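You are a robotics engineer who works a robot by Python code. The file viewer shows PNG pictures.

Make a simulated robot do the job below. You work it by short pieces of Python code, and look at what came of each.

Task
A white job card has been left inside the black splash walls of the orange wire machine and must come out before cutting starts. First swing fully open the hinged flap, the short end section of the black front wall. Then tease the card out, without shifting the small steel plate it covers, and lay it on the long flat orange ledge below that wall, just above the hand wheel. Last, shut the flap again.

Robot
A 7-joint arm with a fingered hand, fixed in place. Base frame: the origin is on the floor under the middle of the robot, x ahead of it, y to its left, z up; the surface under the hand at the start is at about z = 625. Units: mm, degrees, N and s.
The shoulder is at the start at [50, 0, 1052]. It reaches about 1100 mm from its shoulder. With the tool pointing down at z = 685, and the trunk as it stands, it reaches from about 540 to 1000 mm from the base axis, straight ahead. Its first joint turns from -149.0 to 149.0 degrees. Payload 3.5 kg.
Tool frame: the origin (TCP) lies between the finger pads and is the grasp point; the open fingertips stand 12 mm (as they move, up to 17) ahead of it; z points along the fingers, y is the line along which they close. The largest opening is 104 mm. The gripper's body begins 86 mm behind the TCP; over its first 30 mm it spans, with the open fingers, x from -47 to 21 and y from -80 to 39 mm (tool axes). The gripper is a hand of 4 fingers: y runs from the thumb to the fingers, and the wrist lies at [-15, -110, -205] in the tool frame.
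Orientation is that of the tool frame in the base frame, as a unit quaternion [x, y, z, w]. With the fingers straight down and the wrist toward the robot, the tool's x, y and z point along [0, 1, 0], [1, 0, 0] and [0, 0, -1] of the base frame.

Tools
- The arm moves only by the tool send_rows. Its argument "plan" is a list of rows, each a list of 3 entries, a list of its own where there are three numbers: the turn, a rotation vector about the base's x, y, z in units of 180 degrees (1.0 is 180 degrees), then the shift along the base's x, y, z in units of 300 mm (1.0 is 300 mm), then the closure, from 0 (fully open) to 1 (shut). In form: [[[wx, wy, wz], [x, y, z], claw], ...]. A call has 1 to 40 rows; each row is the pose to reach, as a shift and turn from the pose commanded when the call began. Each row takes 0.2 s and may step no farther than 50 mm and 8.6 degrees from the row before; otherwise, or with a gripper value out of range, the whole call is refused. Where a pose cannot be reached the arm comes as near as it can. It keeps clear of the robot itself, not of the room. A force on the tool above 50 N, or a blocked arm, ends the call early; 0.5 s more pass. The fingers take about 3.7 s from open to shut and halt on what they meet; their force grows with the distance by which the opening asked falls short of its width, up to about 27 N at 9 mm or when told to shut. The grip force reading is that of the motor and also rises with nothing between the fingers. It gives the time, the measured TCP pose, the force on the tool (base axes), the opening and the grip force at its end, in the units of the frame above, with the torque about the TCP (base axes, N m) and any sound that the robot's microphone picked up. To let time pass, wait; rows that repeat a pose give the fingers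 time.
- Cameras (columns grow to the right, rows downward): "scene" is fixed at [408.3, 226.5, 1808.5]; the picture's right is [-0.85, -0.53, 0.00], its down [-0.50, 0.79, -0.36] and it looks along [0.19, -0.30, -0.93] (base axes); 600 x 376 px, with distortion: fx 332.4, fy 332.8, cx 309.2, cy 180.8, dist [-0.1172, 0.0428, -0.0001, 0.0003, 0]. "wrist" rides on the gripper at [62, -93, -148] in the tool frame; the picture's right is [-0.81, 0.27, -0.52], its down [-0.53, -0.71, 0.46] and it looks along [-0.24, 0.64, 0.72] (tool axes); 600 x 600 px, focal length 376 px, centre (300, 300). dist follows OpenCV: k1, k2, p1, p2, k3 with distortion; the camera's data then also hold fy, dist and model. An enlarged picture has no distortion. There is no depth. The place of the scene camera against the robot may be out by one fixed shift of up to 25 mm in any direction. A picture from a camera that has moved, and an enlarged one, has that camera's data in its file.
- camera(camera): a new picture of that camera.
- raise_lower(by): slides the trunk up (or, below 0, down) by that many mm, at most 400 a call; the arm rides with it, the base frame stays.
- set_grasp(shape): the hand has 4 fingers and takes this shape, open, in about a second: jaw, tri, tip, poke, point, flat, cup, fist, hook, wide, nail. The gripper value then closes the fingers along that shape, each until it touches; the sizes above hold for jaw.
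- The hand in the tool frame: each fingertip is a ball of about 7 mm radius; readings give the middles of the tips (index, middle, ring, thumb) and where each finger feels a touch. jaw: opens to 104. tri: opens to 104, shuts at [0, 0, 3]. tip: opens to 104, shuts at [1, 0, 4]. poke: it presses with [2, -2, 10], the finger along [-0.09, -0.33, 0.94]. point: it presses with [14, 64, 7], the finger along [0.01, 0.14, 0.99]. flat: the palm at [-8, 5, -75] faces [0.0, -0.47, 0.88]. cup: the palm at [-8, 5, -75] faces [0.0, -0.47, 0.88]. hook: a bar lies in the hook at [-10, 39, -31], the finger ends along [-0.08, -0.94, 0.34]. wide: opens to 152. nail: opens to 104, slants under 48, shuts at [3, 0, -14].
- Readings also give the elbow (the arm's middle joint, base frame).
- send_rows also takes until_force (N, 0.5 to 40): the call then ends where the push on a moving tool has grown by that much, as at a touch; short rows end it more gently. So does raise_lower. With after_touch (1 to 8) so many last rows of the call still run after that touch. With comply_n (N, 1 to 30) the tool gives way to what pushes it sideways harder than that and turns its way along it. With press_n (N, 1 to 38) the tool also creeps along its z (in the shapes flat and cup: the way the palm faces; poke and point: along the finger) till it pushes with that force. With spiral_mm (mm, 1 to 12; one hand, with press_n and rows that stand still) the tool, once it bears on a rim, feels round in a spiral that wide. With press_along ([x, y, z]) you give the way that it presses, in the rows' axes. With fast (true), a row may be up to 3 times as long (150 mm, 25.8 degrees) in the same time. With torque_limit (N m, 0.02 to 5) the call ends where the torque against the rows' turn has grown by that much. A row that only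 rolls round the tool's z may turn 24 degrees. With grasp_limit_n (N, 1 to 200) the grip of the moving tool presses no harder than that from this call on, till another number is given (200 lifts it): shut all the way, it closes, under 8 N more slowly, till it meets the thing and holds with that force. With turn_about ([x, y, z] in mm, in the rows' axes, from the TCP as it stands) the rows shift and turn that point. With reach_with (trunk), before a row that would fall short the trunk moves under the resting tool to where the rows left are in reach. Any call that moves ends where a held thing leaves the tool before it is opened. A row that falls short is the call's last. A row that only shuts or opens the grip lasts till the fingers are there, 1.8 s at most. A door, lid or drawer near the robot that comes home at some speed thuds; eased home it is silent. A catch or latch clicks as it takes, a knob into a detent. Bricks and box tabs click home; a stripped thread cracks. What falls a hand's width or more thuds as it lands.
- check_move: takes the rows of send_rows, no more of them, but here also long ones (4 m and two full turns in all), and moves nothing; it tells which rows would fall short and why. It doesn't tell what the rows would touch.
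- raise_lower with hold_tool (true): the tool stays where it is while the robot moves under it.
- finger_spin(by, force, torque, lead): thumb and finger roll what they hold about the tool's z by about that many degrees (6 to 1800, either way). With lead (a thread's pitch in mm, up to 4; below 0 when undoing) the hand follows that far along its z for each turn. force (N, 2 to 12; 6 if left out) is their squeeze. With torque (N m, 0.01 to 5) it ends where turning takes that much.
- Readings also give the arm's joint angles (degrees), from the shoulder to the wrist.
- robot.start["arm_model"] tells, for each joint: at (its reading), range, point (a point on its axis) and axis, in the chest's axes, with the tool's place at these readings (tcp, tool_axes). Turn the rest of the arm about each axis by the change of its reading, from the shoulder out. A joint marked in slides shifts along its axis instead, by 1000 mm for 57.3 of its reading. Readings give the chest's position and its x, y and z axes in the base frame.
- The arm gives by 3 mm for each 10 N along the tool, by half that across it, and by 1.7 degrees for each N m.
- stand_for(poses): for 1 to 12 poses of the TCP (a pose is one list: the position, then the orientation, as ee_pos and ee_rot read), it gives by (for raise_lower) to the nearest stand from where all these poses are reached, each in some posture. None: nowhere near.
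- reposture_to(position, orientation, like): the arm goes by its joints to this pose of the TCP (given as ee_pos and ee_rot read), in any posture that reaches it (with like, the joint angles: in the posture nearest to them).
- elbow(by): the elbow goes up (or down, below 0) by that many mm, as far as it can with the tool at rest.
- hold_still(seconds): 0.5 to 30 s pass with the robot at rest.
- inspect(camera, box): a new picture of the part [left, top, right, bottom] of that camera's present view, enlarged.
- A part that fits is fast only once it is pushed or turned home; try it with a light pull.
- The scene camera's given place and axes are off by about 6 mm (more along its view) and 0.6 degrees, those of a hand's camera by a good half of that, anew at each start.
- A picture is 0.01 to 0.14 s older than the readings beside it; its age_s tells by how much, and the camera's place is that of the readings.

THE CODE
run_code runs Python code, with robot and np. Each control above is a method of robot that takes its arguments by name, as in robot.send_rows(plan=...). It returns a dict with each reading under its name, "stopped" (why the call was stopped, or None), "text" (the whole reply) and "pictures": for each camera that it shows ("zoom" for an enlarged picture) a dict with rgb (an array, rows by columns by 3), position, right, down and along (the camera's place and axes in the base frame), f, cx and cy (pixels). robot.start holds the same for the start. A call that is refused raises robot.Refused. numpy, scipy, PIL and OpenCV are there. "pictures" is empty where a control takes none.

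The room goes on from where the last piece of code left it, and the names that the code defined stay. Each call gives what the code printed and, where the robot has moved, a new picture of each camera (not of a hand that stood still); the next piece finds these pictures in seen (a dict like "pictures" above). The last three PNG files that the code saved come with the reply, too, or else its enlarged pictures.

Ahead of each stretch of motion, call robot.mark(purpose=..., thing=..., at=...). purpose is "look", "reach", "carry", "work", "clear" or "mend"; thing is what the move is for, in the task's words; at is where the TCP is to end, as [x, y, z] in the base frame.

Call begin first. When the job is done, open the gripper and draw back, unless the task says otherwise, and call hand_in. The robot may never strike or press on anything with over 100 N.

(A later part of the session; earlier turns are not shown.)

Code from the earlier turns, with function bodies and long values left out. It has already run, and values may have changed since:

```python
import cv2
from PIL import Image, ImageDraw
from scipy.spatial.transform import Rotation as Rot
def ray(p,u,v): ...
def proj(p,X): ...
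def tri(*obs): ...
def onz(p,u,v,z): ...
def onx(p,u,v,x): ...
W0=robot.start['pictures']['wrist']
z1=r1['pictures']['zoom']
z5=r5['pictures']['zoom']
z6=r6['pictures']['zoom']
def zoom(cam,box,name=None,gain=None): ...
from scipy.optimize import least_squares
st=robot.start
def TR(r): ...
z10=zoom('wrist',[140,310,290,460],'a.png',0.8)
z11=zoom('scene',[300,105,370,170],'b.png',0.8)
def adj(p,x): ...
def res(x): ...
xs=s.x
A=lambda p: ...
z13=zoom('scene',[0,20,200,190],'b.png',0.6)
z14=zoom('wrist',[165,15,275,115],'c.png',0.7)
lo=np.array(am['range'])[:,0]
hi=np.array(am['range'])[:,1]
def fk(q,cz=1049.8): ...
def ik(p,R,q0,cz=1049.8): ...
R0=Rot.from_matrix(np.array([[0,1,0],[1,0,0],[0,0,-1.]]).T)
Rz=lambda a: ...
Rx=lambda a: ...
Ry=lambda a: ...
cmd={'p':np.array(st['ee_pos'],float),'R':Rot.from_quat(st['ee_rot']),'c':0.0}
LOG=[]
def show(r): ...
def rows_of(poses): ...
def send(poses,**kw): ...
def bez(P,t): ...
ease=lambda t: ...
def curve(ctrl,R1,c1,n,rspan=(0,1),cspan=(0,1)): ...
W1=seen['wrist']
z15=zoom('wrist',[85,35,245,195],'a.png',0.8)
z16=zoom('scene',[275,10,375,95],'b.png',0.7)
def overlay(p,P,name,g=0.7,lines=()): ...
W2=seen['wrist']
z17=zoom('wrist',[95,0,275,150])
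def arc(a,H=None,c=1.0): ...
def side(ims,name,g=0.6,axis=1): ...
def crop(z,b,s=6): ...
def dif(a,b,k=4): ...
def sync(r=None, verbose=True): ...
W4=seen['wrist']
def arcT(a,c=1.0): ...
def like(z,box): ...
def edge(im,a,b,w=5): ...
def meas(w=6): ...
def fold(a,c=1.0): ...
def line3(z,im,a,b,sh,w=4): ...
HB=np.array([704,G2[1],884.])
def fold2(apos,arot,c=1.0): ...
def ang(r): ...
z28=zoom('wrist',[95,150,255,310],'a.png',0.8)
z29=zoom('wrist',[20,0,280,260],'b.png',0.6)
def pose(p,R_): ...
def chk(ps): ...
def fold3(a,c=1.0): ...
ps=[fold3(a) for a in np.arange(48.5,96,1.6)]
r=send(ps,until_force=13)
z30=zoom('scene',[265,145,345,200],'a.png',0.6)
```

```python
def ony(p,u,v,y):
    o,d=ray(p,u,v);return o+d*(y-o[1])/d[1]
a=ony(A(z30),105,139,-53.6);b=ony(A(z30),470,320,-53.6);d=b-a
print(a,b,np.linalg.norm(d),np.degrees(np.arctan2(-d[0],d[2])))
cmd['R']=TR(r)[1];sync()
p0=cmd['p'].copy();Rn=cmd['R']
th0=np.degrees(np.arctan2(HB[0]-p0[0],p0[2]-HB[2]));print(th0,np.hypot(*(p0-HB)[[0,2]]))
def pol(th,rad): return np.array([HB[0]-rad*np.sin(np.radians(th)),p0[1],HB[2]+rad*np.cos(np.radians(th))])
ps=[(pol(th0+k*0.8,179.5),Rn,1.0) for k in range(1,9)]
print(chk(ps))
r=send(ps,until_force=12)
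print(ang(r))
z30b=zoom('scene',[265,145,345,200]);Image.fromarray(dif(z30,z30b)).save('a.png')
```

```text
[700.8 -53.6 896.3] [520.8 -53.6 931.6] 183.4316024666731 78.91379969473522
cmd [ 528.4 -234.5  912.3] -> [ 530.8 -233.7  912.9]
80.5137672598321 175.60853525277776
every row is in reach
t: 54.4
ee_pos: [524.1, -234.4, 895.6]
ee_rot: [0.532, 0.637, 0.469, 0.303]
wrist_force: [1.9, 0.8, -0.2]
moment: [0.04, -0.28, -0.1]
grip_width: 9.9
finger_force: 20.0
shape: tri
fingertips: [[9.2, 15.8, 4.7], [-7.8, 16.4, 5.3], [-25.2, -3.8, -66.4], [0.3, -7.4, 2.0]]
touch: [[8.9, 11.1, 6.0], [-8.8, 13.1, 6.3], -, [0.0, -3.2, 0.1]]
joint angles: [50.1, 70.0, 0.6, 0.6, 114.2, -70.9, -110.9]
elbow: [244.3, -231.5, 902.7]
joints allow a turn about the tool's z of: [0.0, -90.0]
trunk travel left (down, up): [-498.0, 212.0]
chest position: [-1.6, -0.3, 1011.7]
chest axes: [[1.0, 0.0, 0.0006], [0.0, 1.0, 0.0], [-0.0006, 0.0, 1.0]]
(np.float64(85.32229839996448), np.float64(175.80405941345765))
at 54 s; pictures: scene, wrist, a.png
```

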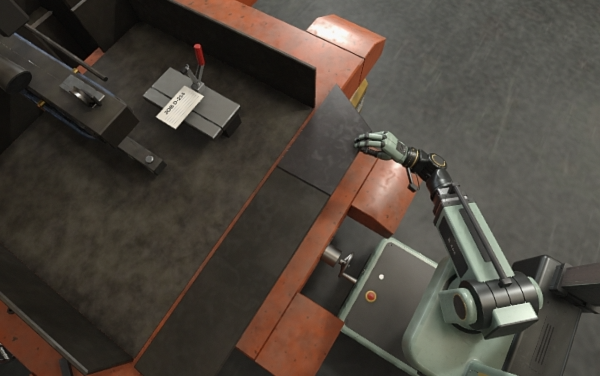

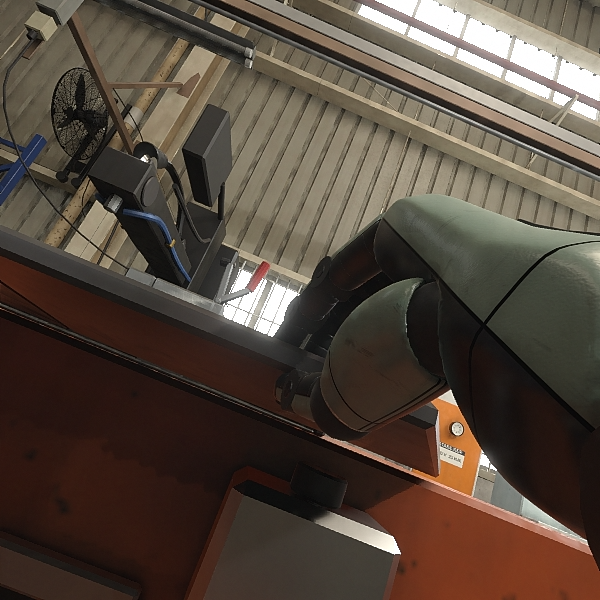

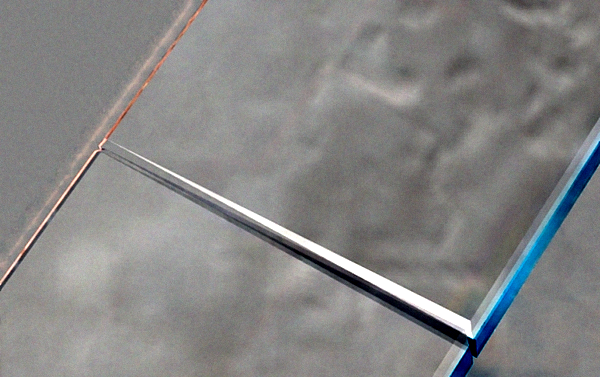

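```python
th1=th0+6.4
ps=[(pol(th1+k*1.0,178.8),Rn,1.0) for k in range(1,12)]
print(chk(ps))
r=send(ps,until_force=8)
print(ang(r))
z30c=zoom('scene',[265,150,345,205],'a.png',0.6)
```

```text
every row is in reach
t: 56.1
ee_pos: [523.0, -234.1, 885.2]
ee_rot: [0.532, 0.634, 0.47, 0.306]
wrist_force: [-1.8, 1.9, -0.1]
moment: [0.03, -0.32, 0.0]
grip_width: 9.8
finger_force: 19.8
shape: tri
fingertips: [[9.2, 15.8, 4.7], [-7.9, 18.0, 5.3], [-25.2, -3.8, -66.4], [0.3, -7.4, 2.0]]
touch: [[8.7, 11.9, 6.0], [-9.1, 15.2, 8.7], -, [0.5, -2.8, 0.4]]
joint angles: [50.2, 68.5, 0.7, 0.7, 115.1, -71.7, -112.5]
elbow: [245.0, -231.8, 894.5]
joints allow a turn about the tool's z of: [10.0, -90.0]
trunk travel left (down, up): [-498.0, 212.0]
chest position: [-1.8, -0.2, 1011.5]
chest axes: [[1.0, 0.0, 0.0009], [0.0, 1.0, -0.0001], [-0.0009, 0.0001, 1.0]]
stopped in row 6: the force on the tool changed by as much as was asked; the commanded pose now lies on the row's line, as far along as the tool got
(np.float64(88.59022610403716), np.float64(176.22169157807005))
at 56 s; pictures: scene, wrist, a.png
```

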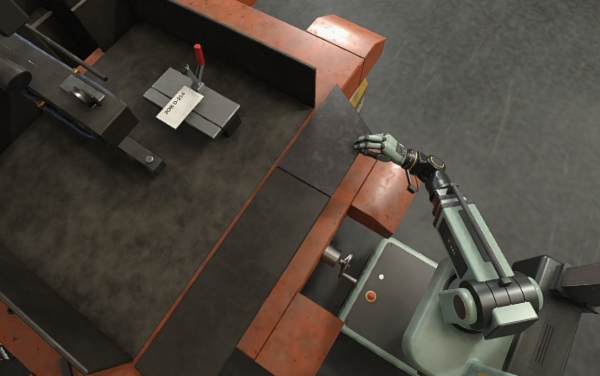

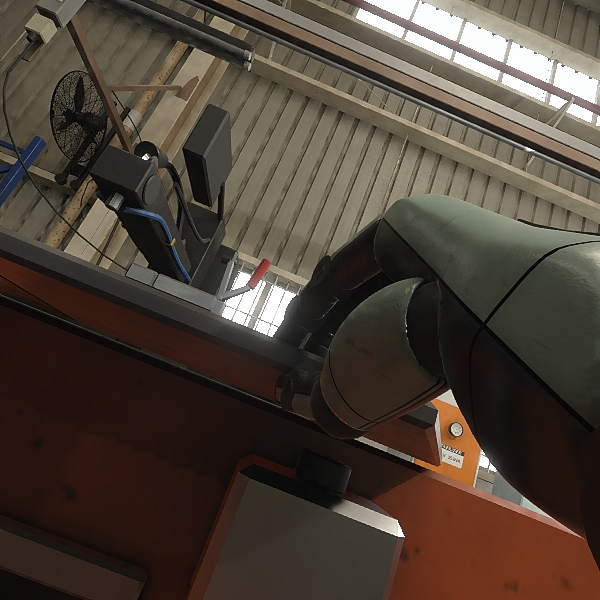

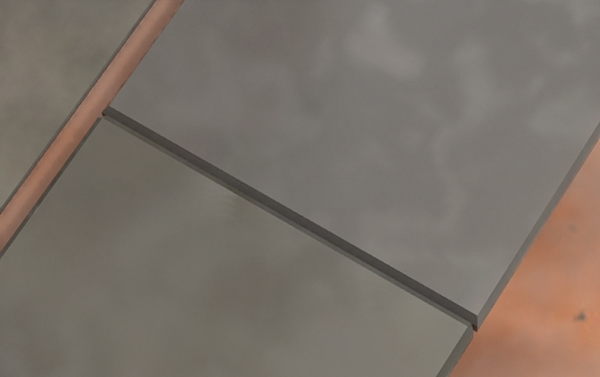

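```python
a=ony(A(z30c),108,107,-53.6);b=ony(A(z30c),477,315,-53.6);d=b-a
print(a,b,np.linalg.norm(d),np.degrees(np.arctan2(-d[0],d[2])))
cmd['R']=Rn;sync()
p0=cmd['p'].copy()
r=send([(p0+[-0.7,0,-3],Rn,1.0),(p0+[-1,0,-6],Rn,1.0)])
print(ang(r))
z30d=zoom('scene',[265,150,345,205]);Image.fromarray(dif(z30c,z30d)).save('a.png')
```

```text
[699.4 -53.6 894.9] [515.4 -53.6 902.7] 184.158374478837 87.58137182538862
cmd [ 523.  -234.1  885.2] -> [ 525.5 -233.8  883.3]
t: 56.8
ee_pos: [522.6, -234.4, 882.5]
ee_rot: [0.532, 0.634, 0.471, 0.305]
wrist_force: [1.8, -0.8, 13.6]
moment: [0.09, -0.51, -0.05]
grip_width: 9.9
finger_force: 20.3
shape: tri
fingertips: [[9.7, 18.5, 4.6], [-8.5, 21.3, 6.5], [-25.2, -3.8, -66.4], [0.5, -6.4, 1.4]]
touch: [[9.7, 14.0, 5.7], [-9.7, 16.3, 8.5], -, [0.2, -1.3, 0.1]]
joint angles: [50.3, 68.1, 0.7, 0.7, 115.1, -71.9, -112.8]
elbow: [243.4, -231.8, 892.0]
joints allow a turn about the tool's z of: [10.0, -90.0]
trunk travel left (down, up): [-498.0, 212.0]
chest position: [-2.1, -0.1, 1011.9]
chest axes: [[1.0, 0.0, 0.0013], [0.0, 1.0, -0.0002], [-0.0013, 0.0002, 1.0]]
(np.float64(88.85989628648711), np.float64(175.8707792560453))
at 57 s; pictures: scene, wrist, a.png
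```

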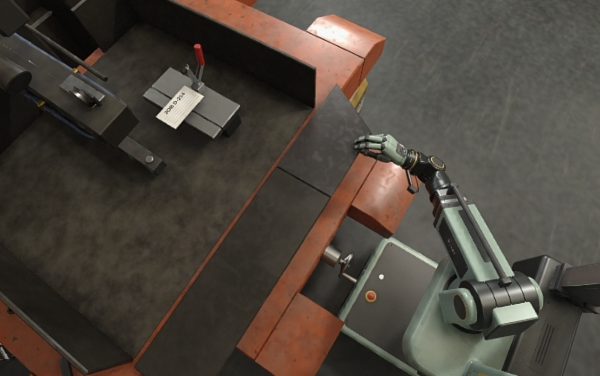

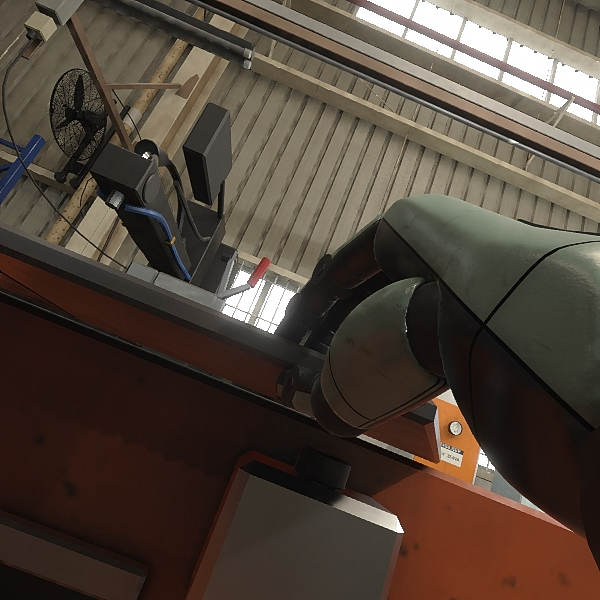

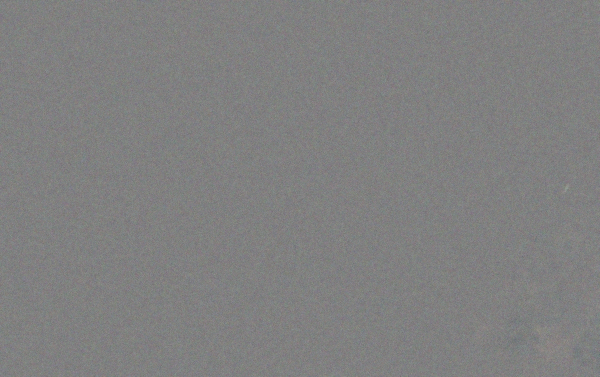

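```python
r_W1=LOG[2];print(r_W1['ee_pos'],r_W1['fingertips'])
def up(p,box,name,s=5,g=0.5,P=()):
    im=cv2.resize(p['rgb'][box[1]:box[3],box[0]:box[2]],None,fx=s,fy=s,interpolation=cv2.INTER_CUBIC)
    im=Image.fromarray((255*(im/255.)**g).astype(np.uint8));d=ImageDraw.Draw(im)
    for X in P:
        u,v=(proj(p,X)-np.array(box[:2])+0.0)*s;rr=7*p['f']/((np.array(X)-p['position'])@p['along'])*s
        d.ellipse([u-rr,v-rr,u+rr,v+rr],outline='lime');d.point([u,v],fill='lime')
    im.save(name)
def tipsof(r): 
    P,R_=TR(r);return P+R_.apply(np.array(r['fingertips']))
up(W1,[230,210,410,510],'a.png',s=4,P=tipsof(r_W1)[[0,1,3]])
up(A(z16),[120,130,350,340],'b.png',s=4,P=tipsof(r_W1)[[0,1,3]])
up(W0,[215,220,395,550],'c.png',s=3,P=tipsof(st)[[0,1,3]])
```

```text
[706.2, -244.2, 1110.7] [[8.3, 44.7, 3.8], [-8.2, 42.4, 4.3], [-24.9, -7.0, -55.4], [-0.3, -43.7, 3.1]]
at 57 s; pictures: a.png, b.png, c.png
```

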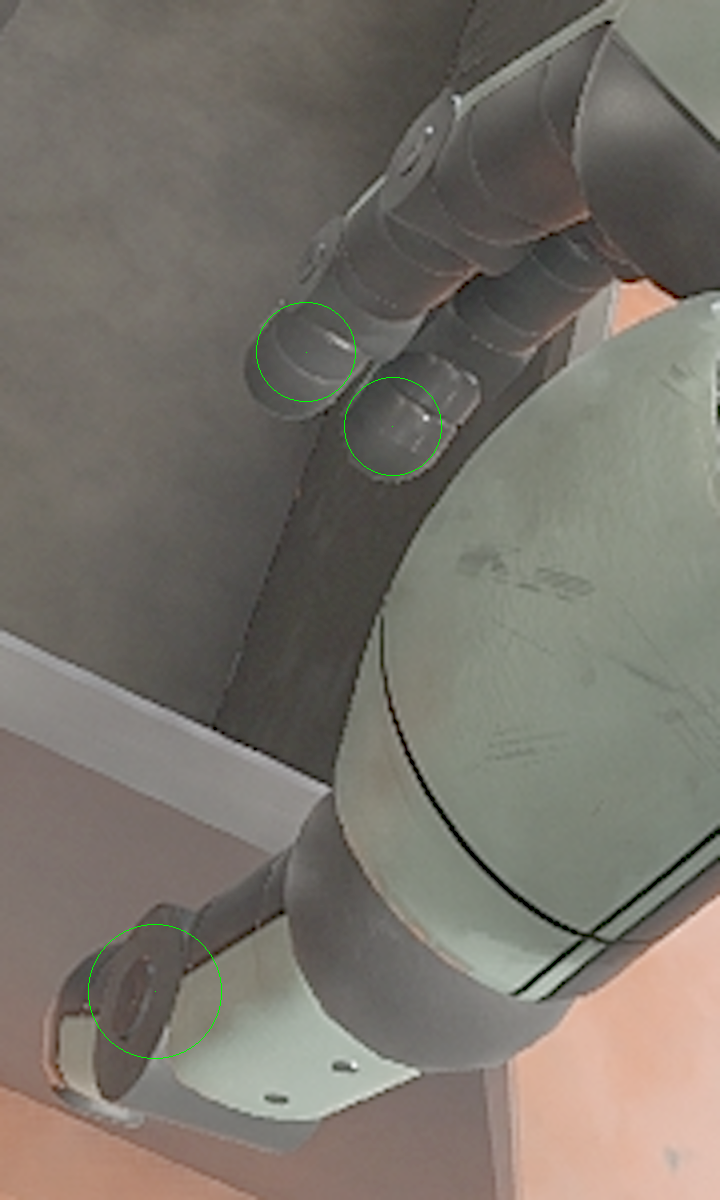

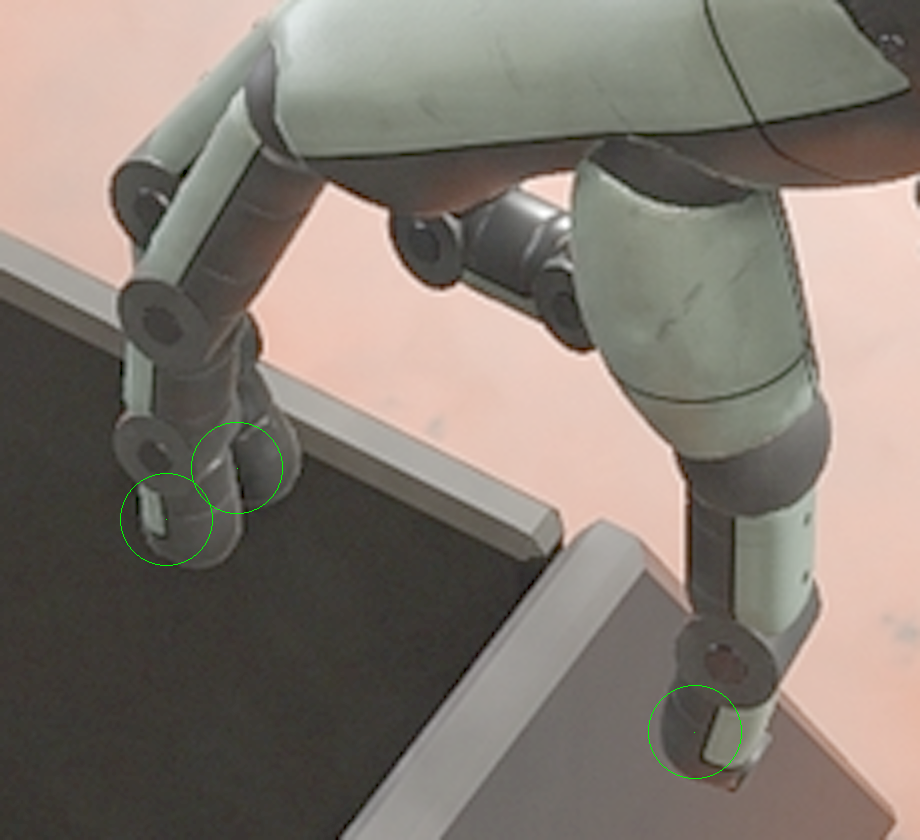

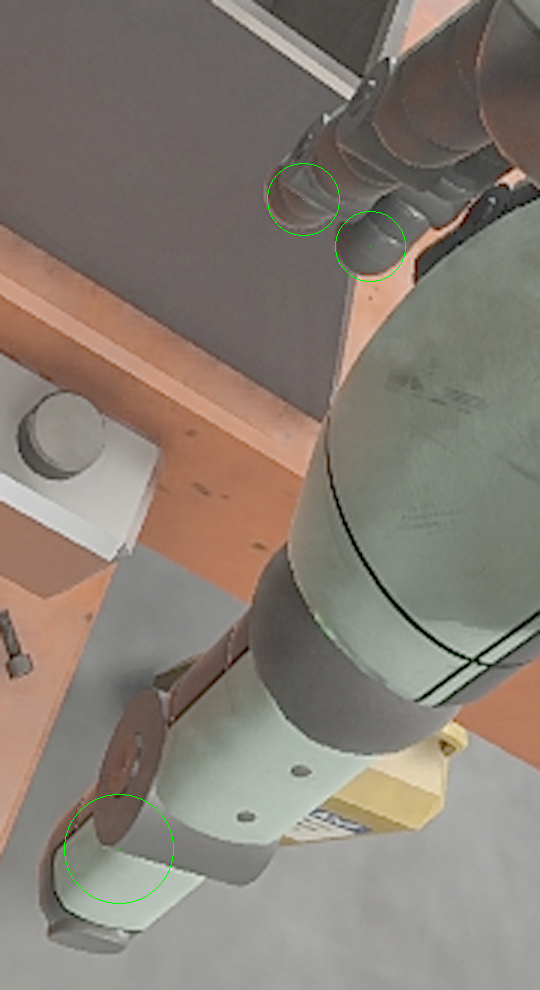

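```python
from scipy.interpolate import PchipInterpolator,CubicSpline
from scipy.spatial.transform import RotationSpline
def spline(keys,vmax=32,wmax=6.0,n=None):
    # keys: list of (p,R,c) after the present commanded pose; eased ends, even pace
    K=[(cmd['p'],cmd['R'],cmd['c'])]+list(keys)
    Pp=np.array([k[0] for k in K],float);C=np.array([k[2] for k in K],float)
    rv=np.array([(k[1]*K[0][1].inv()).as_rotvec() for k in K])
    d=[max(np.linalg.norm(Pp[i+1]-Pp[i])/vmax,np.degrees((K[i+1][1]*K[i][1].inv()).magnitude())/wmax,0.05) for i in range(len(K)-1)]
    s=np.r_[0,np.cumsum(d)]
    fp=PchipInterpolator(s,Pp);fr=PchipInterpolator(s,rv);fc=PchipInterpolator(s,C)
    n=n or int(np.ceil(s[-1]))+3
    w=np.array([min(1,(i+0.7)/3,(n-i-0.3)/3) for i in range(n)]);u=np.cumsum(w)/w.sum()*s[-1]
    return [(fp(x),Rot.from_rotvec(fr(x))*K[0][1],float(np.clip(fc(x),0,1))) for x in u]
def report(ps,cz=None,q=None):
    q=np.array(LOG[-1]['joint angles']) if q is None else q;cz=cz or LOG[-1]['chest position'][2];pp,RR=cmd['p'],cmd['R']
    for p,R_,c in ps:
        q=ik(np.array(p),R_,q,cz);print(np.array(p),round(c,2),q,'' if np.all((q>=lo)&(q<=hi)) else 'LIMIT',round(np.linalg.norm(p-pp)),round(np.degrees((R_*RR.inv()).magnitude()),1));pp,RR=p,R_
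OPEN_P=np.array([524.5,-233.8,885.]);OPEN_R=Rn
sv=dict(cmd);cmd['p']=OPEN_P.copy();cmd['c']=0.55
ps=spline([([494,-262,892],Ry(-63)*Rx(15)*R0,0.5),([486,-282,930],Ry(-54)*Rx(13)*R0,0.5),([510,-275,985],Ry(-42)*Rx(10)*R0,0.45),([680,-130,1055],Ry(-14)*Rx(3)*R0,0.25),([850,-25,1062],R0,0.08),([930,-14,1058],R0,0.04)])
cmd.update(sv)
ps=[(OPEN_P,Rn,0.55)]+ps
report(ps);print(chk(ps))
print('head',tri((z29,243,97),(A(z13),311,198)),tri((z29,106,20),(A(z13),252,257)),tri((z29,205,209),(A(z13),340,231)),'rod',tri((z29,337,153),(A(z13),259,137)),'hose',ony(z29,190,246,120),ony(z29,305,260,90))
```

```text
[ 524.5 -233.8  885. ] 0.55 [  50.1   69.     0.7    0.7  114.2  -71.3 -111.8]  8 0.0
[ 517.7 -239.2  885.3] 0.54 [  51.4   69.2    0.7    0.7  113.3  -72.  -111.1]  9 0.4
[ 503.3 -251.4  887.6] 0.51 [  54.1   70.2    0.6    0.6  110.6  -73.2 -108.8]  19 1.4
[ 491.7 -266.8  895.8] 0.5 [  56.8   73.     0.5    0.5  106.   -72.8 -104.2]  21 3.2
[ 486.4 -280.6  921. ] 0.5 [ 58.2  79.7   0.3   0.3  97.8 -70.  -94.9]  29 5.9
[ 489.3 -281.2  947.6] 0.49 [ 57.3  86.7   0.1   0.1  89.2 -66.9 -85. ]  27 5.9
[ 502.2 -277.5  974.6] 0.46 [ 54.6  93.7   0.2   0.2  79.5 -64.1 -74.4]  30 5.8
[ 516.7 -272.   991.5] 0.44 [ 51.6  98.6   0.4   0.4  71.1 -62.7 -65.9]  23 4.8
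[ 533.6 -260.8 1005. ] 0.41 [ 47.8 102.5   0.7   0.7  62.8 -61.7 -58. ]  24 4.4
[ 553.3 -244.4 1017.2] 0.39 [ 43.2 105.9   1.    1.   54.3 -61.1 -50.1]  28 4.2
[ 575.2 -224.1 1028. ] 0.36 [ 38.2 108.6   1.4   1.4  45.9 -61.  -42.4]  32 3.9
[ 598.6 -201.7 1037.3] 0.34 [ 32.9 110.7   1.9   1.9  37.9 -61.4 -35.2]  34 3.7
[ 622.9 -178.5 1044.9] 0.31 [ 27.8 112.2   2.5   2.5  30.7 -62.3 -28.8]  34 3.5
[ 647.6 -156.2 1050.6] 0.28 [ 23.3 113.    3.1   3.1  24.5 -63.4 -23.4]  34 3.2
[ 671.9 -136.1 1054.2] 0.26 [ 19.4 113.2   3.8   3.8  19.6 -64.8 -19. ]  32 2.9
[ 695.6 -118.4 1056.2] 0.23 [ 16.1 113.2   4.6   4.6  15.6 -66.2 -15.6]  30 2.8
[ 719.8  -99.7 1057.8] 0.21 [ 13.  113.    5.4   5.4  11.9 -68.  -12.4]  31 2.9
[ 744.5  -80.7 1059.2] 0.18 [ 10.2 112.6   6.3   6.3   8.7 -69.8  -9.6]  31 2.9
[ 769.8  -62.6 1060.4] 0.15 [  7.7 112.2   7.1   7.1   6.1 -71.5  -7.3]  31 2.6
[ 795.8  -46.5 1061.3] 0.12 [  5.7 111.6   8.    8.    4.1 -72.9  -5.5]  31 2.1
[ 822.5  -33.6 1061.8] 0.1 [  4.3 111.    8.9   8.9   2.8 -73.5  -4.1]  30 1.4
[ 849.8  -25.  1062. ] 0.08 [  3.3 110.3   9.6   9.6   2.1 -73.3  -3.3]  29 0.5
[ 878.5  -19.4 1061.3] 0.06 [  2.8 109.5  10.4  10.4   1.7 -72.5  -2.7]  29 0.0
[ 905.4  -15.6 1059.7] 0.05 [  2.4 108.7  11.1  11.1   1.5 -71.7  -2.4]  27 0.0
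[ 922.8  -14.3 1058.5] 0.04 [  2.2 108.2  11.6  11.6   1.4 -71.2  -2.2]  17 0.0
[ 930.  -14. 1058.] 0.04 [  2.2 108.1  11.8  11.8   1.4 -71.   -2.2]  7 0.0
would fall short: row 6 (row 6: joint 3, 4 at its end (1 is at the shoulder); short by 9.0 mm and 2.0 degrees; another posture of the arm reaches the last pose; with reach_with the robot looks for a place from which the rows are in reach)
head (array([ 964.2,  100.9, 1193.9]), [2.1, 2.1]) (array([ 965.2,  183.3, 1193.8]), [1.9, 1.9]) (array([ 967.7,   99.7, 1128.4]), [0.5, 0.5]) rod (array([1046.6,   78. , 1212. ]), [2.1, 2.1]) hose [1005.7  120.  1108.4] [1091.5   90.  1145.4]
at 57 s; pictures: scene, wrist
```

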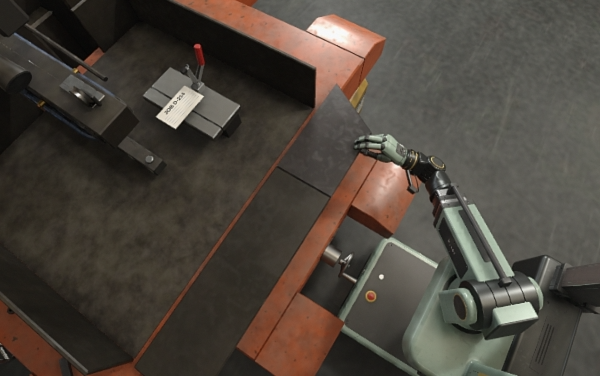

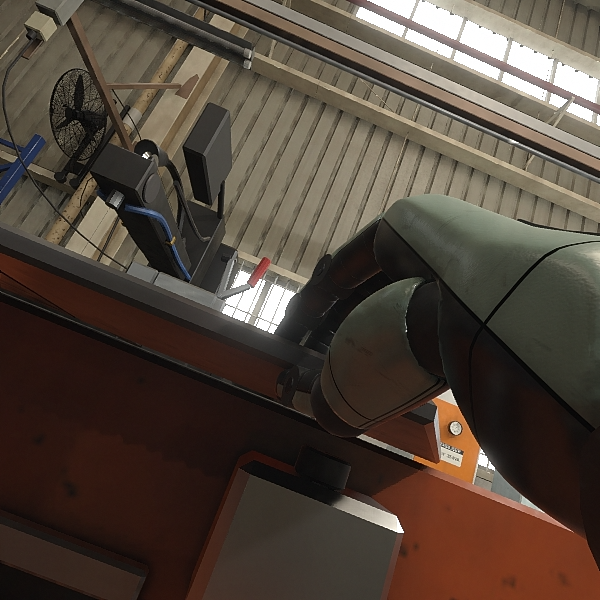

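```python
sv=dict(cmd);cmd['p']=OPEN_P.copy();cmd['c']=0.55
ps=spline([([502,-257,890],Ry(-63)*Rx(15)*R0,0.5),([498,-286,930],Ry(-54)*Rx(15)*R0,0.5),([522,-280,985],Ry(-42)*Rx(12)*R0,0.45),([680,-135,1055],Ry(-14)*Rx(3)*R0,0.25),([850,-22,1062],R0,0.08),([945,-10,1056],R0,0.04)])
cmd.update(sv)
ps=[(OPEN_P,Rn,0.55)]+ps
t=chk(ps);print(t)
if t.startswith('every'):
    robot.mark(purpose='clear',thing='hinged flap',at=[524.5,-233.8,885])
    r=send(ps[:1])
    robot.mark(purpose='reach',thing='white job card',at=[1004,-10,1008])
    r=send(ps[1:])
```

```text
every row is in reach
t: 57.5
ee_pos: [523.5, -234.3, 884.9]
ee_rot: [0.536, 0.638, 0.465, 0.3]
wrist_force: [0.6, 0.7, -2.1]
moment: [0.04, -0.01, 0.02]
grip_width: 15.8
finger_force: 0.0
shape: tri
fingertips: [[10.3, 20.5, 5.3], [-8.8, 21.1, 6.2], [-25.2, -3.8, -66.4], [-1.0, -9.6, 1.9]]
touch: [-, -, -, [-0.1, -3.9, 0.4]]
joint angles: [50.3, 69.1, 0.6, 0.6, 113.9, -71.1, -111.5]
elbow: [242.2, -231.7, 898.3]
joints allow a turn about the tool's z of: [10.0, -90.0]
trunk travel left (down, up): [-498.0, 212.0]
chest position: [-1.5, -0.4, 1011.5]
chest axes: [[1.0, 0.0, 0.0006], [0.0, 1.0, 0.0001], [-0.0006, -0.0001, 1.0]]
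t: 63.2
ee_pos: [946.2, -10.2, 1057.4]
ee_rot: [0.706, 0.708, -0.001, -0.001]
wrist_force: [-0.3, 0.6, 0.3]
moment: [-0.01, 0.03, 0.0]
grip_width: 100.9
finger_force: 0.2
shape: tri
fingertips: [[8.0, 56.5, 3.7], [-7.3, 57.0, 4.4], [-24.7, -6.8, -56.4], [-0.3, -58.0, 2.7]]
joint angles: [1.8, 107.7, 12.2, 12.2, 1.3, -70.9, -1.9]
elbow: [740.0, -20.9, 1233.9]
joints allow a turn about the tool's z of: [60.0, -40.0]
trunk travel left (down, up): [-498.0, 212.0]
chest position: [-0.8, 1.2, 1012.6]
chest axes: [[1.0, 0.0, 0.0], [0.0, 1.0, -0.0004], [0.0, 0.0004, 1.0]]
at 63 s; pictures: scene, wrist
```

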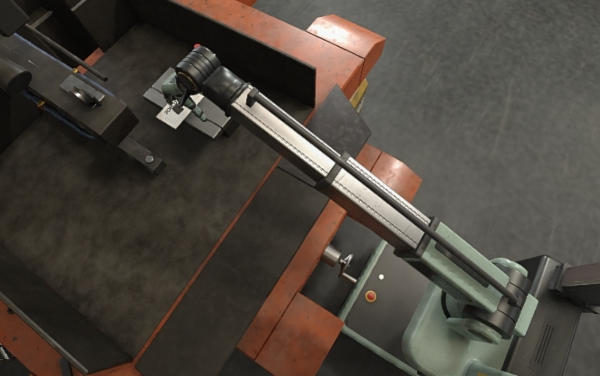

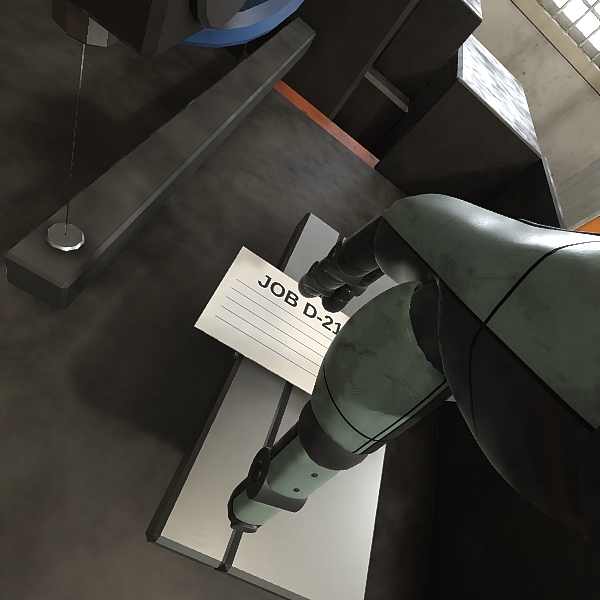

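```python
W6=seen['wrist'];r_W6=r
z33=zoom('wrist',[180,200,380,400],'a.png',0.8)
z34=zoom('wrist',[130,420,310,600],'b.png',0.7)
z35=zoom('scene',[140,40,240,135],'c.png',0.7)
z30e=zoom('scene',[265,150,345,205])
print(edge(z30d['rgb'],(5,250),(95,128),4),edge(z30e['rgb'],(5,250),(95,128),4), edge(z30d['rgb'],(120,114),(250,187),4),edge(z30e['rgb'],(120,114),(250,187),4))
```

```text
-3.94 -3.95 1.43 1.44
at 63 s; pictures: a.png, b.png, c.png
```

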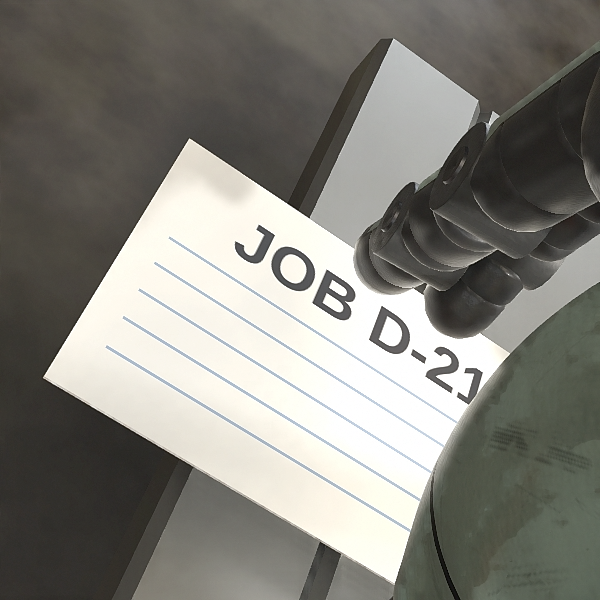

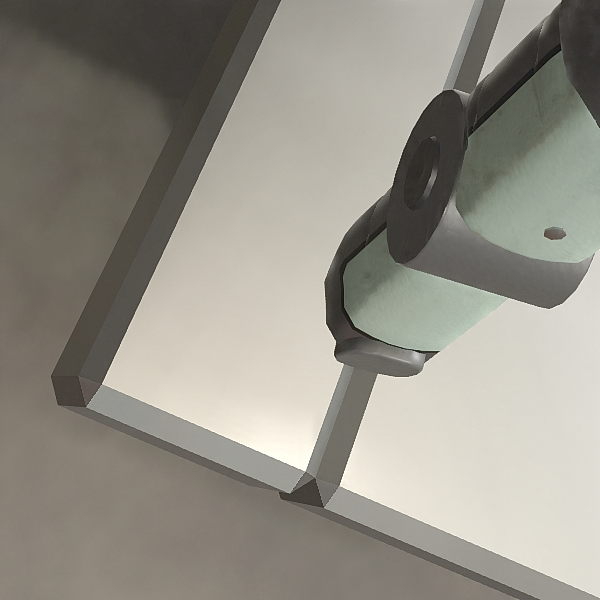

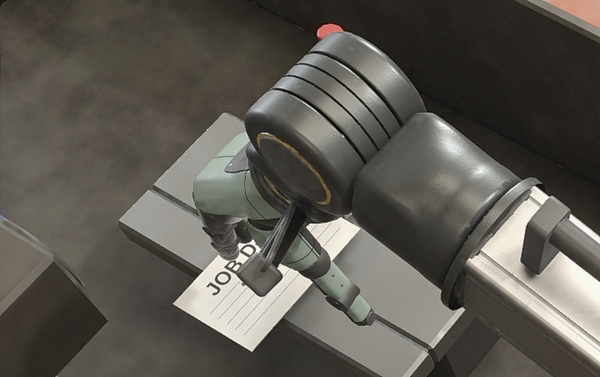

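```python
r_W2=LOG[3]
r_W5=[x for x in LOG if abs(x['t']-43.4)<0.06][0];r_W4=[x for x in LOG if abs(x['t']-20.4)<0.06][0]
views=[st,r_W1,r_W2,r_W5,r_W6,r_W4]
OB=[(0,z14,dict(FL=(47,157),BL=(174,90),BR=(531,379),FR=(441,466),S=(91,513),TB=(392,142))),
(1,z15,dict(FL=(37,211),BL=(188,126),BR=(545,326),FR=(445,430),S=(63,551),TB=(431,137))),
(2,z17,dict(FL=(19,138),BL=(164,74),BR=(517,276),FR=(422,360),S=(48,455),TB=(391,109))),
(3,z28,dict(FL=(65,181),FR=(377,338),S=(126,300),TF=(20,249))),
(4,z33,dict(FL=(43,377),BL=(189,138),TB=(393,38))),(4,z34,dict(TF=(101,384),S=(304,471))),(0,z5,dict(TF=(375,30))),
(None,z1,dict(FL=(252,289),BL=(195,254),BR=(276,167),FR=(332,199),TB=(155,192))),
(None,z11,dict(K=(289,106))),(0,z10,dict(K=(393,211))),(1,W1,dict(K=(218,565))),(2,W2,dict(K=(243.5,571))),(5,W4,dict(K=(117,518)))]
names=['FL','BL','BR','FR','S','TB','TF','K']
X0=np.array([[965,38,1006],[1040,38,1006],[1040,-87,1006],[965,-87,1006],[868,-35,993],[1137,0,993],[868,0,993],[641,-289,856.]])
def adjw(p,rr,h,e=np.zeros(6)):
    P,R_=TR(rr);return adj(p,np.r_[R_.apply(h[:3])+e[:3],R_.apply(h[3:])+e[3:]])
def res(x,use_tips=True):
    h=x[:6];sc=x[6:12];E=x[12:48].reshape(6,6);X=x[48:].reshape(-1,3);out=[]
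    for v,p,o in OB:
        q=adj(p,sc) if v is None else adjw(p,views[v],h,E[v])
        for k,uv in o.items(): out+=list((proj(q,X[names.index(k)])-uv)/1.2)
    if use_tips:
        q=adjw(z33,r_W6,h);T=tipsof(r_W6)
        out+=list((proj(q,T[0])-[390,260])/6)+list((proj(q,T[1])-[460,303])/6)
        q=adjw(z6,st,h);T=tipsof(st)
        out+=list((proj(q,T[0])-[247,262])/7)+list((proj(q,T[1])-[327,319])/7)
        q=adjw(W1,r_W1,h);T=tipsof(r_W1)
        out+=list((proj(q,T[0])-[303.7,302.5])/2)+list((proj(q,T[1])-[328.2,317.5])/2)
    out+=list(h[:3]/3.5)+list(h[3:]/0.35)+list(sc[:3]/15)+list(sc[3:]/0.6)+list((E[:,:3]/0.6).ravel())+list((E[:,3:]/0.12).ravel())
    return np.array(out)
for ut in (False,True):
    s=least_squares(res,np.r_[np.zeros(6),xs,np.zeros(36),X0.ravel()],kwargs=dict(use_tips=ut))
    cov=np.linalg.inv(s.jac.T@s.jac);sd=np.sqrt(np.diag(cov))
    print('h',np.round(s.x[:6],2).tolist(),sd[:6],'scene',s.x[6:12],'chi2',2*s.cost,len(s.fun)-len(s.x))
    for n_,X,e in zip(names,s.x[48:].reshape(-1,3),sd[48:].reshape(-1,3)): print(n_,X,e)
BA=s.x
```

```text
h [0.09, 1.96, 3.6, -0.02, 0.05, -0.11] [3.  2.  2.1 0.2 0.2 0.1] scene [ 1.   4.1 -8.6  0.2  0.2  0.1] chi2 33.157591771914674 52
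FL [970.   42.  999.9] [2.  3.1 2.2]
BL [1046.2   41.9 1000.1] [2.2 3.1 2.3]
BR [1045.5  -85.  1000.2] [2.7 3.1 2.5]
FR [ 969.9  -84.9 1000.6] [2.1 3.1 2.3]
S [871.4 -30.1 985.4] [1.9 3.1 2. ]
TB [1145.2    3.6  985.1] [2.6 3.2 2.5]
TF [871.4   3.8 985. ] [1.9 3.1 2. ]
K [ 641.7 -287.4  853.2] [2.  3.1 2.5]
h [-1.86, 3.18, 2.33, -0.01, 0.04, -0.1] [0.9 1.4 1.2 0.2 0.2 0.1] scene [ 1.9  2.5 -7.8  0.2  0.2  0.1] chi2 43.86691246860626 64
FL [ 971.3   40.  1000.9] [1.4 1.  1.6]
BL [1047.5   39.9 1001. ] [1.7 1.  1.8]
BR [1046.8  -87.1 1001.2] [2.3 1.  1.9]
FR [ 971.1  -87.1 1001.6] [1.6 0.9 1.6]
S [872.5 -32.2 986.5] [1.2 0.9 1.3]
TB [1146.5    1.5  986.1] [2.1 1.1 2. ]
TF [872.6   1.7 986.1] [1.3 0.9 1.3]
K [ 643.  -289.6  853.9] [1.4 1.1 2. ]
at 63 s; pictures: none, as the robot has not moved
```

```python
sync()
print(np.array(r['ee_pos'])-cmd['p'])
robot.mark(purpose='reach',thing='white job card',at=[1009,-12,1001.5])
ps=curve([[995,-11,1056],[1009,-12,1052],[1009,-12,1030],[1009,-12,1001.5]],R0,0.10,13,cspan=(0,0.6))
print(chk(ps))
for p,_,c in ps: print(p,c)
r=send(ps,until_force=4)
print(tipsof(r))
```

```text
cmd [ 945.  -10. 1056.] -> [ 944.8  -10.2 1056.4]
[ 1.4 -0.   1. ]
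would fall short: row 8, 9 (row 8: joint 3, 4 at its end (1 is at the shoulder); short by 13.0 mm and 0.0 degrees; the last pose is in reach with the trunk moved by 50.0 mm; with reach_with the robot looks for a place from which the rows are in reach)
[ 946.3  -10.2 1056.3] 0.047692307692307694
[ 950.8  -10.3 1056.3] 0.055384615384615386
[ 957.9  -10.4 1056.1] 0.06307692307692309
[ 967.3  -10.6 1055.7] 0.07076923076923078
[ 978.3  -10.9 1054.6] 0.07846153846153847
[ 990.1  -11.2 1051.9] 0.08615384615384616
[1000.7  -11.6 1045.4] 0.09384615384615386
[1006.5  -11.9 1034.9] 0.1
[1008.4  -12.  1023.9] 0.1
[1008.9  -12.  1014.6] 0.1
[1009.   -12.  1007.5] 0.1
[1009.  -12. 1003.] 0.1
[1009.   -12.  1001.5] 0.1
t: 66.3
ee_pos: [999.3, -12.2, 1043.7]
ee_rot: [0.706, 0.708, -0.001, -0.001]
wrist_force: [-0.2, 1.4, 0.3]
moment: [0.0, 0.01, 0.0]
grip_width: 93.4
finger_force: 0.1
shape: tri
fingertips: [[9.5, 53.5, 3.7], [-8.7, 54.7, 4.3], [-25.0, -6.7, -55.3], [0.0, -55.3, 3.1]]
joint angles: [1.9, 105.8, 13.5, 13.5, 1.3, -69.1, -2.0]
elbow: [796.4, -23.3, 1222.3]
out of reach, approached as far as the arm can: row 8 (row 8: joint 3, 4 at its end (1 is at the shoulder); short by 13.0 mm and 0.0 degrees)
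joints allow a turn about the tool's z of: [20.0, 0.0]
trunk travel left (down, up): [-498.0, 212.0]
chest position: [-0.7, 1.2, 1012.6]
chest axes: [[1.0, 0.0, -0.0001], [0.0, 1.0, -0.0004], [0.0001, 0.0004, 1.0]]
[[1052.8   -2.5 1039.8]
 [1054.   -20.7 1039.2]
 [ 992.8  -37.2 1099. ]
 [ 944.   -12.4 1040.8]]
at 66 s; pictures: scene, wrist
```

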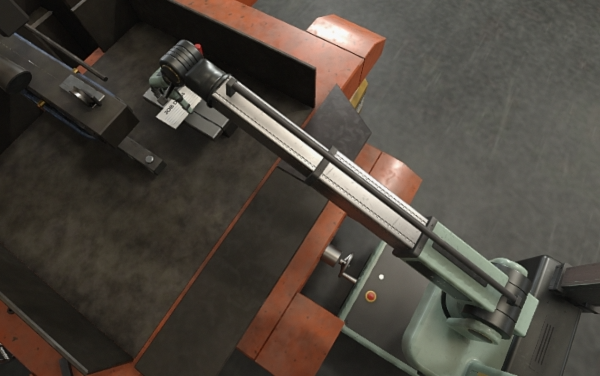

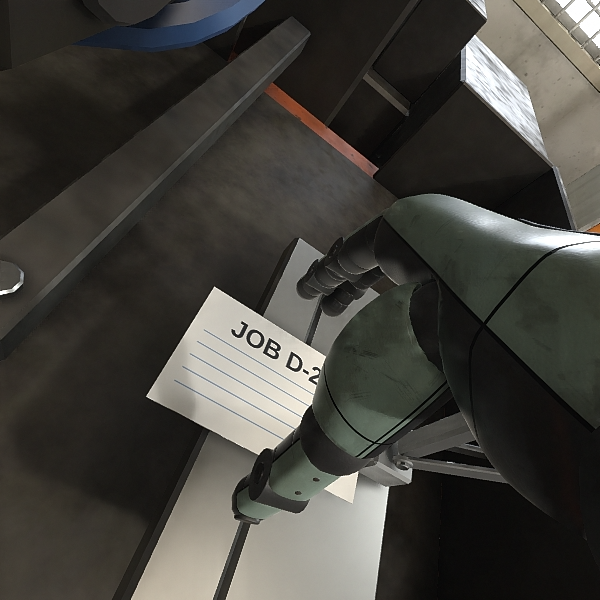

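```python
W7=seen['wrist'];r_W7=r
z36=zoom('wrist',[135,275,375,515],'a.png',0.8)
h=BA[:6];XB=BA[48:].reshape(-1,3)
print(proj(adjw(z36,r,h),XB[:4]))
r=robot.raise_lower(by=70,hold_tool=True);show(r)
cmd['R']=R0;cmd['c']=0.1;sync()
ps=curve([[1009,-12,1040],[1009,-12,1030],[1009,-12,1001.5]],R0,0.10,8)
print(chk(ps))
```

```text
[[ 35.8 304.4]
 [204.   29.5]
 [601.3 280.6]
 [551.8 572.5]]
t: 67.9
ee_pos: [999.6, -10.8, 1044.3]
ee_rot: [0.706, 0.708, -0.001, -0.001]
wrist_force: [0.6, 0.1, -0.5]
moment: [0.04, 0.0, 0.0]
grip_width: 93.4
finger_force: 0.0
shape: tri
fingertips: [[9.5, 53.5, 3.7], [-8.7, 54.7, 4.3], [-25.0, -6.7, -55.3], [0.0, -55.3, 3.1]]
joint angles: [1.9, 101.4, 13.1, 13.1, 1.3, -64.6, -2.1]
elbow: [790.7, -21.2, 1226.6]
trunk travel left (down, up): [-568.0, 142.0]
chest position: [0.5, -0.7, 1080.6]
chest axes: [[1.0, 0.0, -0.0001], [0.0, 1.0, -0.0004], [0.0001, 0.0004, 1.0]]
cmd [1009.   -12.  1001.5] -> [ 999.   -12.  1043.9]
every row is in reach
at 68 s; pictures: scene, wrist, a.png
```

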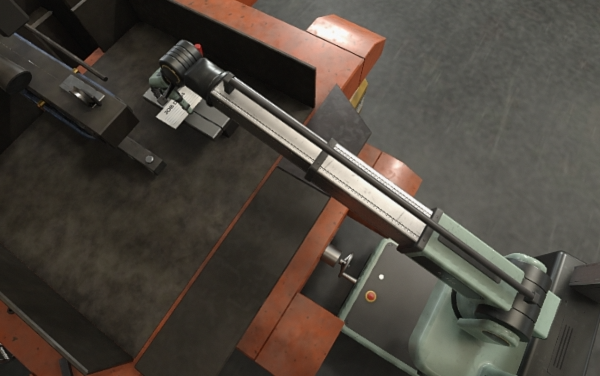

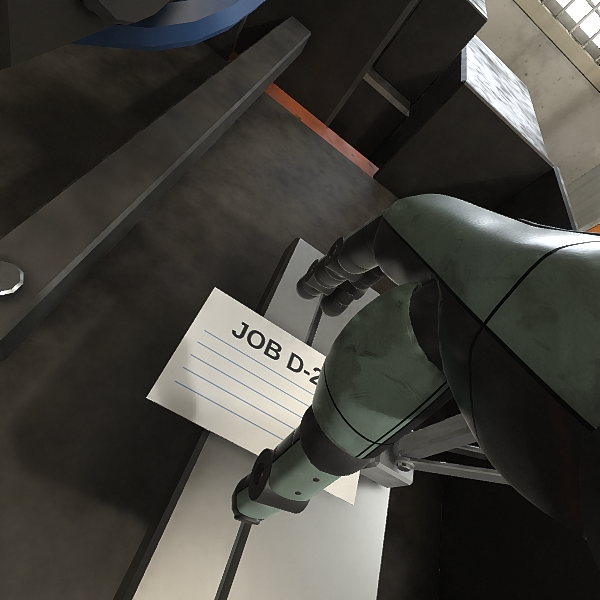

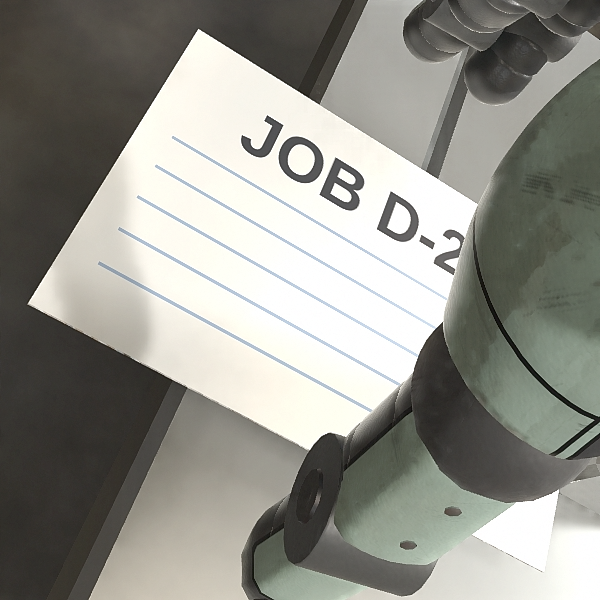

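```python
r=send(ps,until_force=4)
print(tipsof(r))
z37=zoom('wrist',[125,215,405,495],'a.png',0.7)
print(proj(adjw(z37,r,h),XB[:4]))
```

```text
t: 70.4
ee_pos: [1009.8, -10.8, 1001.4]
ee_rot: [0.706, 0.708, -0.001, -0.001]
wrist_force: [0.5, 0.0, 0.1]
moment: [0.01, 0.0, 0.01]
grip_width: 93.4
finger_force: 0.1
shape: tri
fingertips: [[9.5, 53.5, 3.7], [-8.7, 54.7, 4.3], [-25.0, -6.7, -55.3], [0.0, -55.3, 3.1]]
joint angles: [1.8, 98.5, 13.2, 13.2, 1.4, -61.8, -2.1]
elbow: [801.5, -23.0, 1191.1]
joints allow a turn about the tool's z of: [30.0, -20.0]
trunk travel left (down, up): [-568.0, 142.0]
chest position: [0.6, -0.7, 1080.4]
chest axes: [[1.0, 0.0, -0.0002], [0.0, 1.0, -0.0004], [0.0002, 0.0004, 1.0]]
[[1063.3   -1.1  997.5]
 [1064.5  -19.3  996.9]
 [1003.3  -35.8 1056.7]
 [ 954.5  -11.   998.5]]
[[ 67.2 383.1]
 [236.  102.7]
 [629.1 361.6]
 [603.6 664.4]]
at 70 s; pictures: scene, wrist, a.png
```

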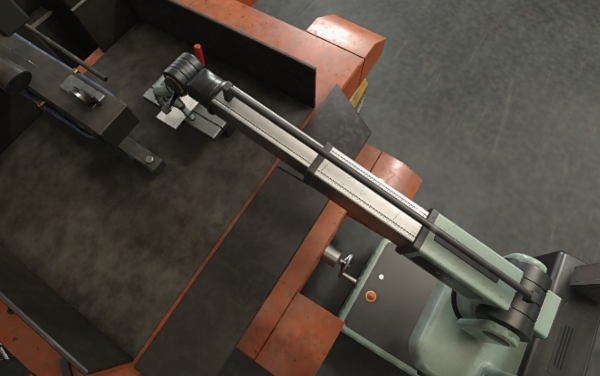

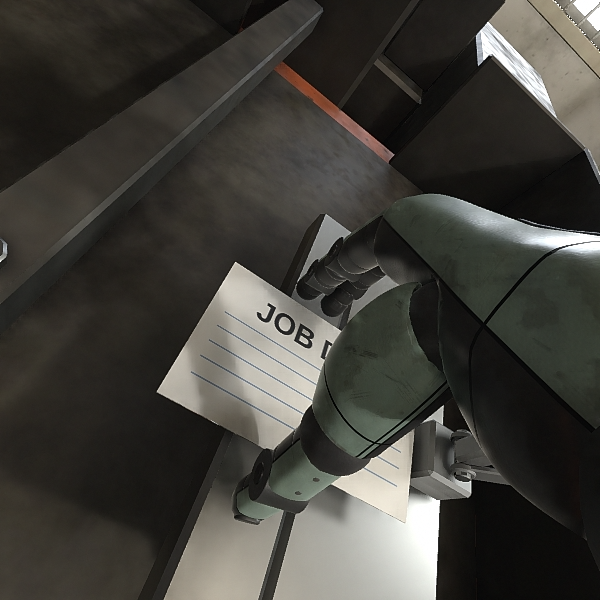

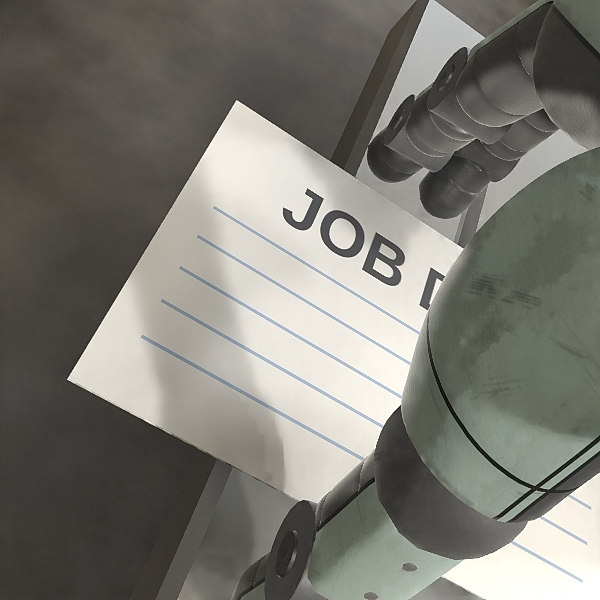

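```python
p0=cmd['p'].copy()
r=send([(p0,R0,0.36)],grasp_limit_n=3)
print(tipsof(r))
z38=zoom('wrist',[125,215,405,495],'a.png',0.7)
```

```text
t: 71.8
ee_pos: [1009.8, -10.8, 1001.7]
ee_rot: [0.706, 0.708, -0.001, -0.001]
wrist_force: [-1.0, -0.2, 0.2]
mean force: [-0.16, 0.06, 0.02]
moment: [0.03, 0.02, 0.02]
grip_width: 74.4
finger_force: 2.6
shape: tri
fingertips: [[8.9, 44.5, 4.2], [-9.4, 43.5, 4.6], [-25.3, -7.5, -59.6], [0.1, -44.2, 2.4]]
touch: [[8.8, 38.1, 1.4], [-9.6, 38.4, 1.7], -, [0.4, -38.3, 3.2]]
joint angles: [1.8, 98.5, 13.2, 13.2, 1.4, -61.8, -2.1]
elbow: [800.3, -23.9, 1194.2]
joints allow a turn about the tool's z of: [30.0, -20.0]
trunk travel left (down, up): [-568.0, 142.0]
chest position: [0.5, -0.7, 1080.4]
chest axes: [[1.0, 0.0, -0.0001], [0.0, 1.0, -0.0004], [0.0001, 0.0004, 1.0]]
[[1054.3   -1.8  997.4]
 [1053.3  -20.1  997. ]
 [1002.5  -36.1 1061.3]
 [ 965.6  -10.8  999.4]]
at 72 s; pictures: scene, wrist, a.png
```

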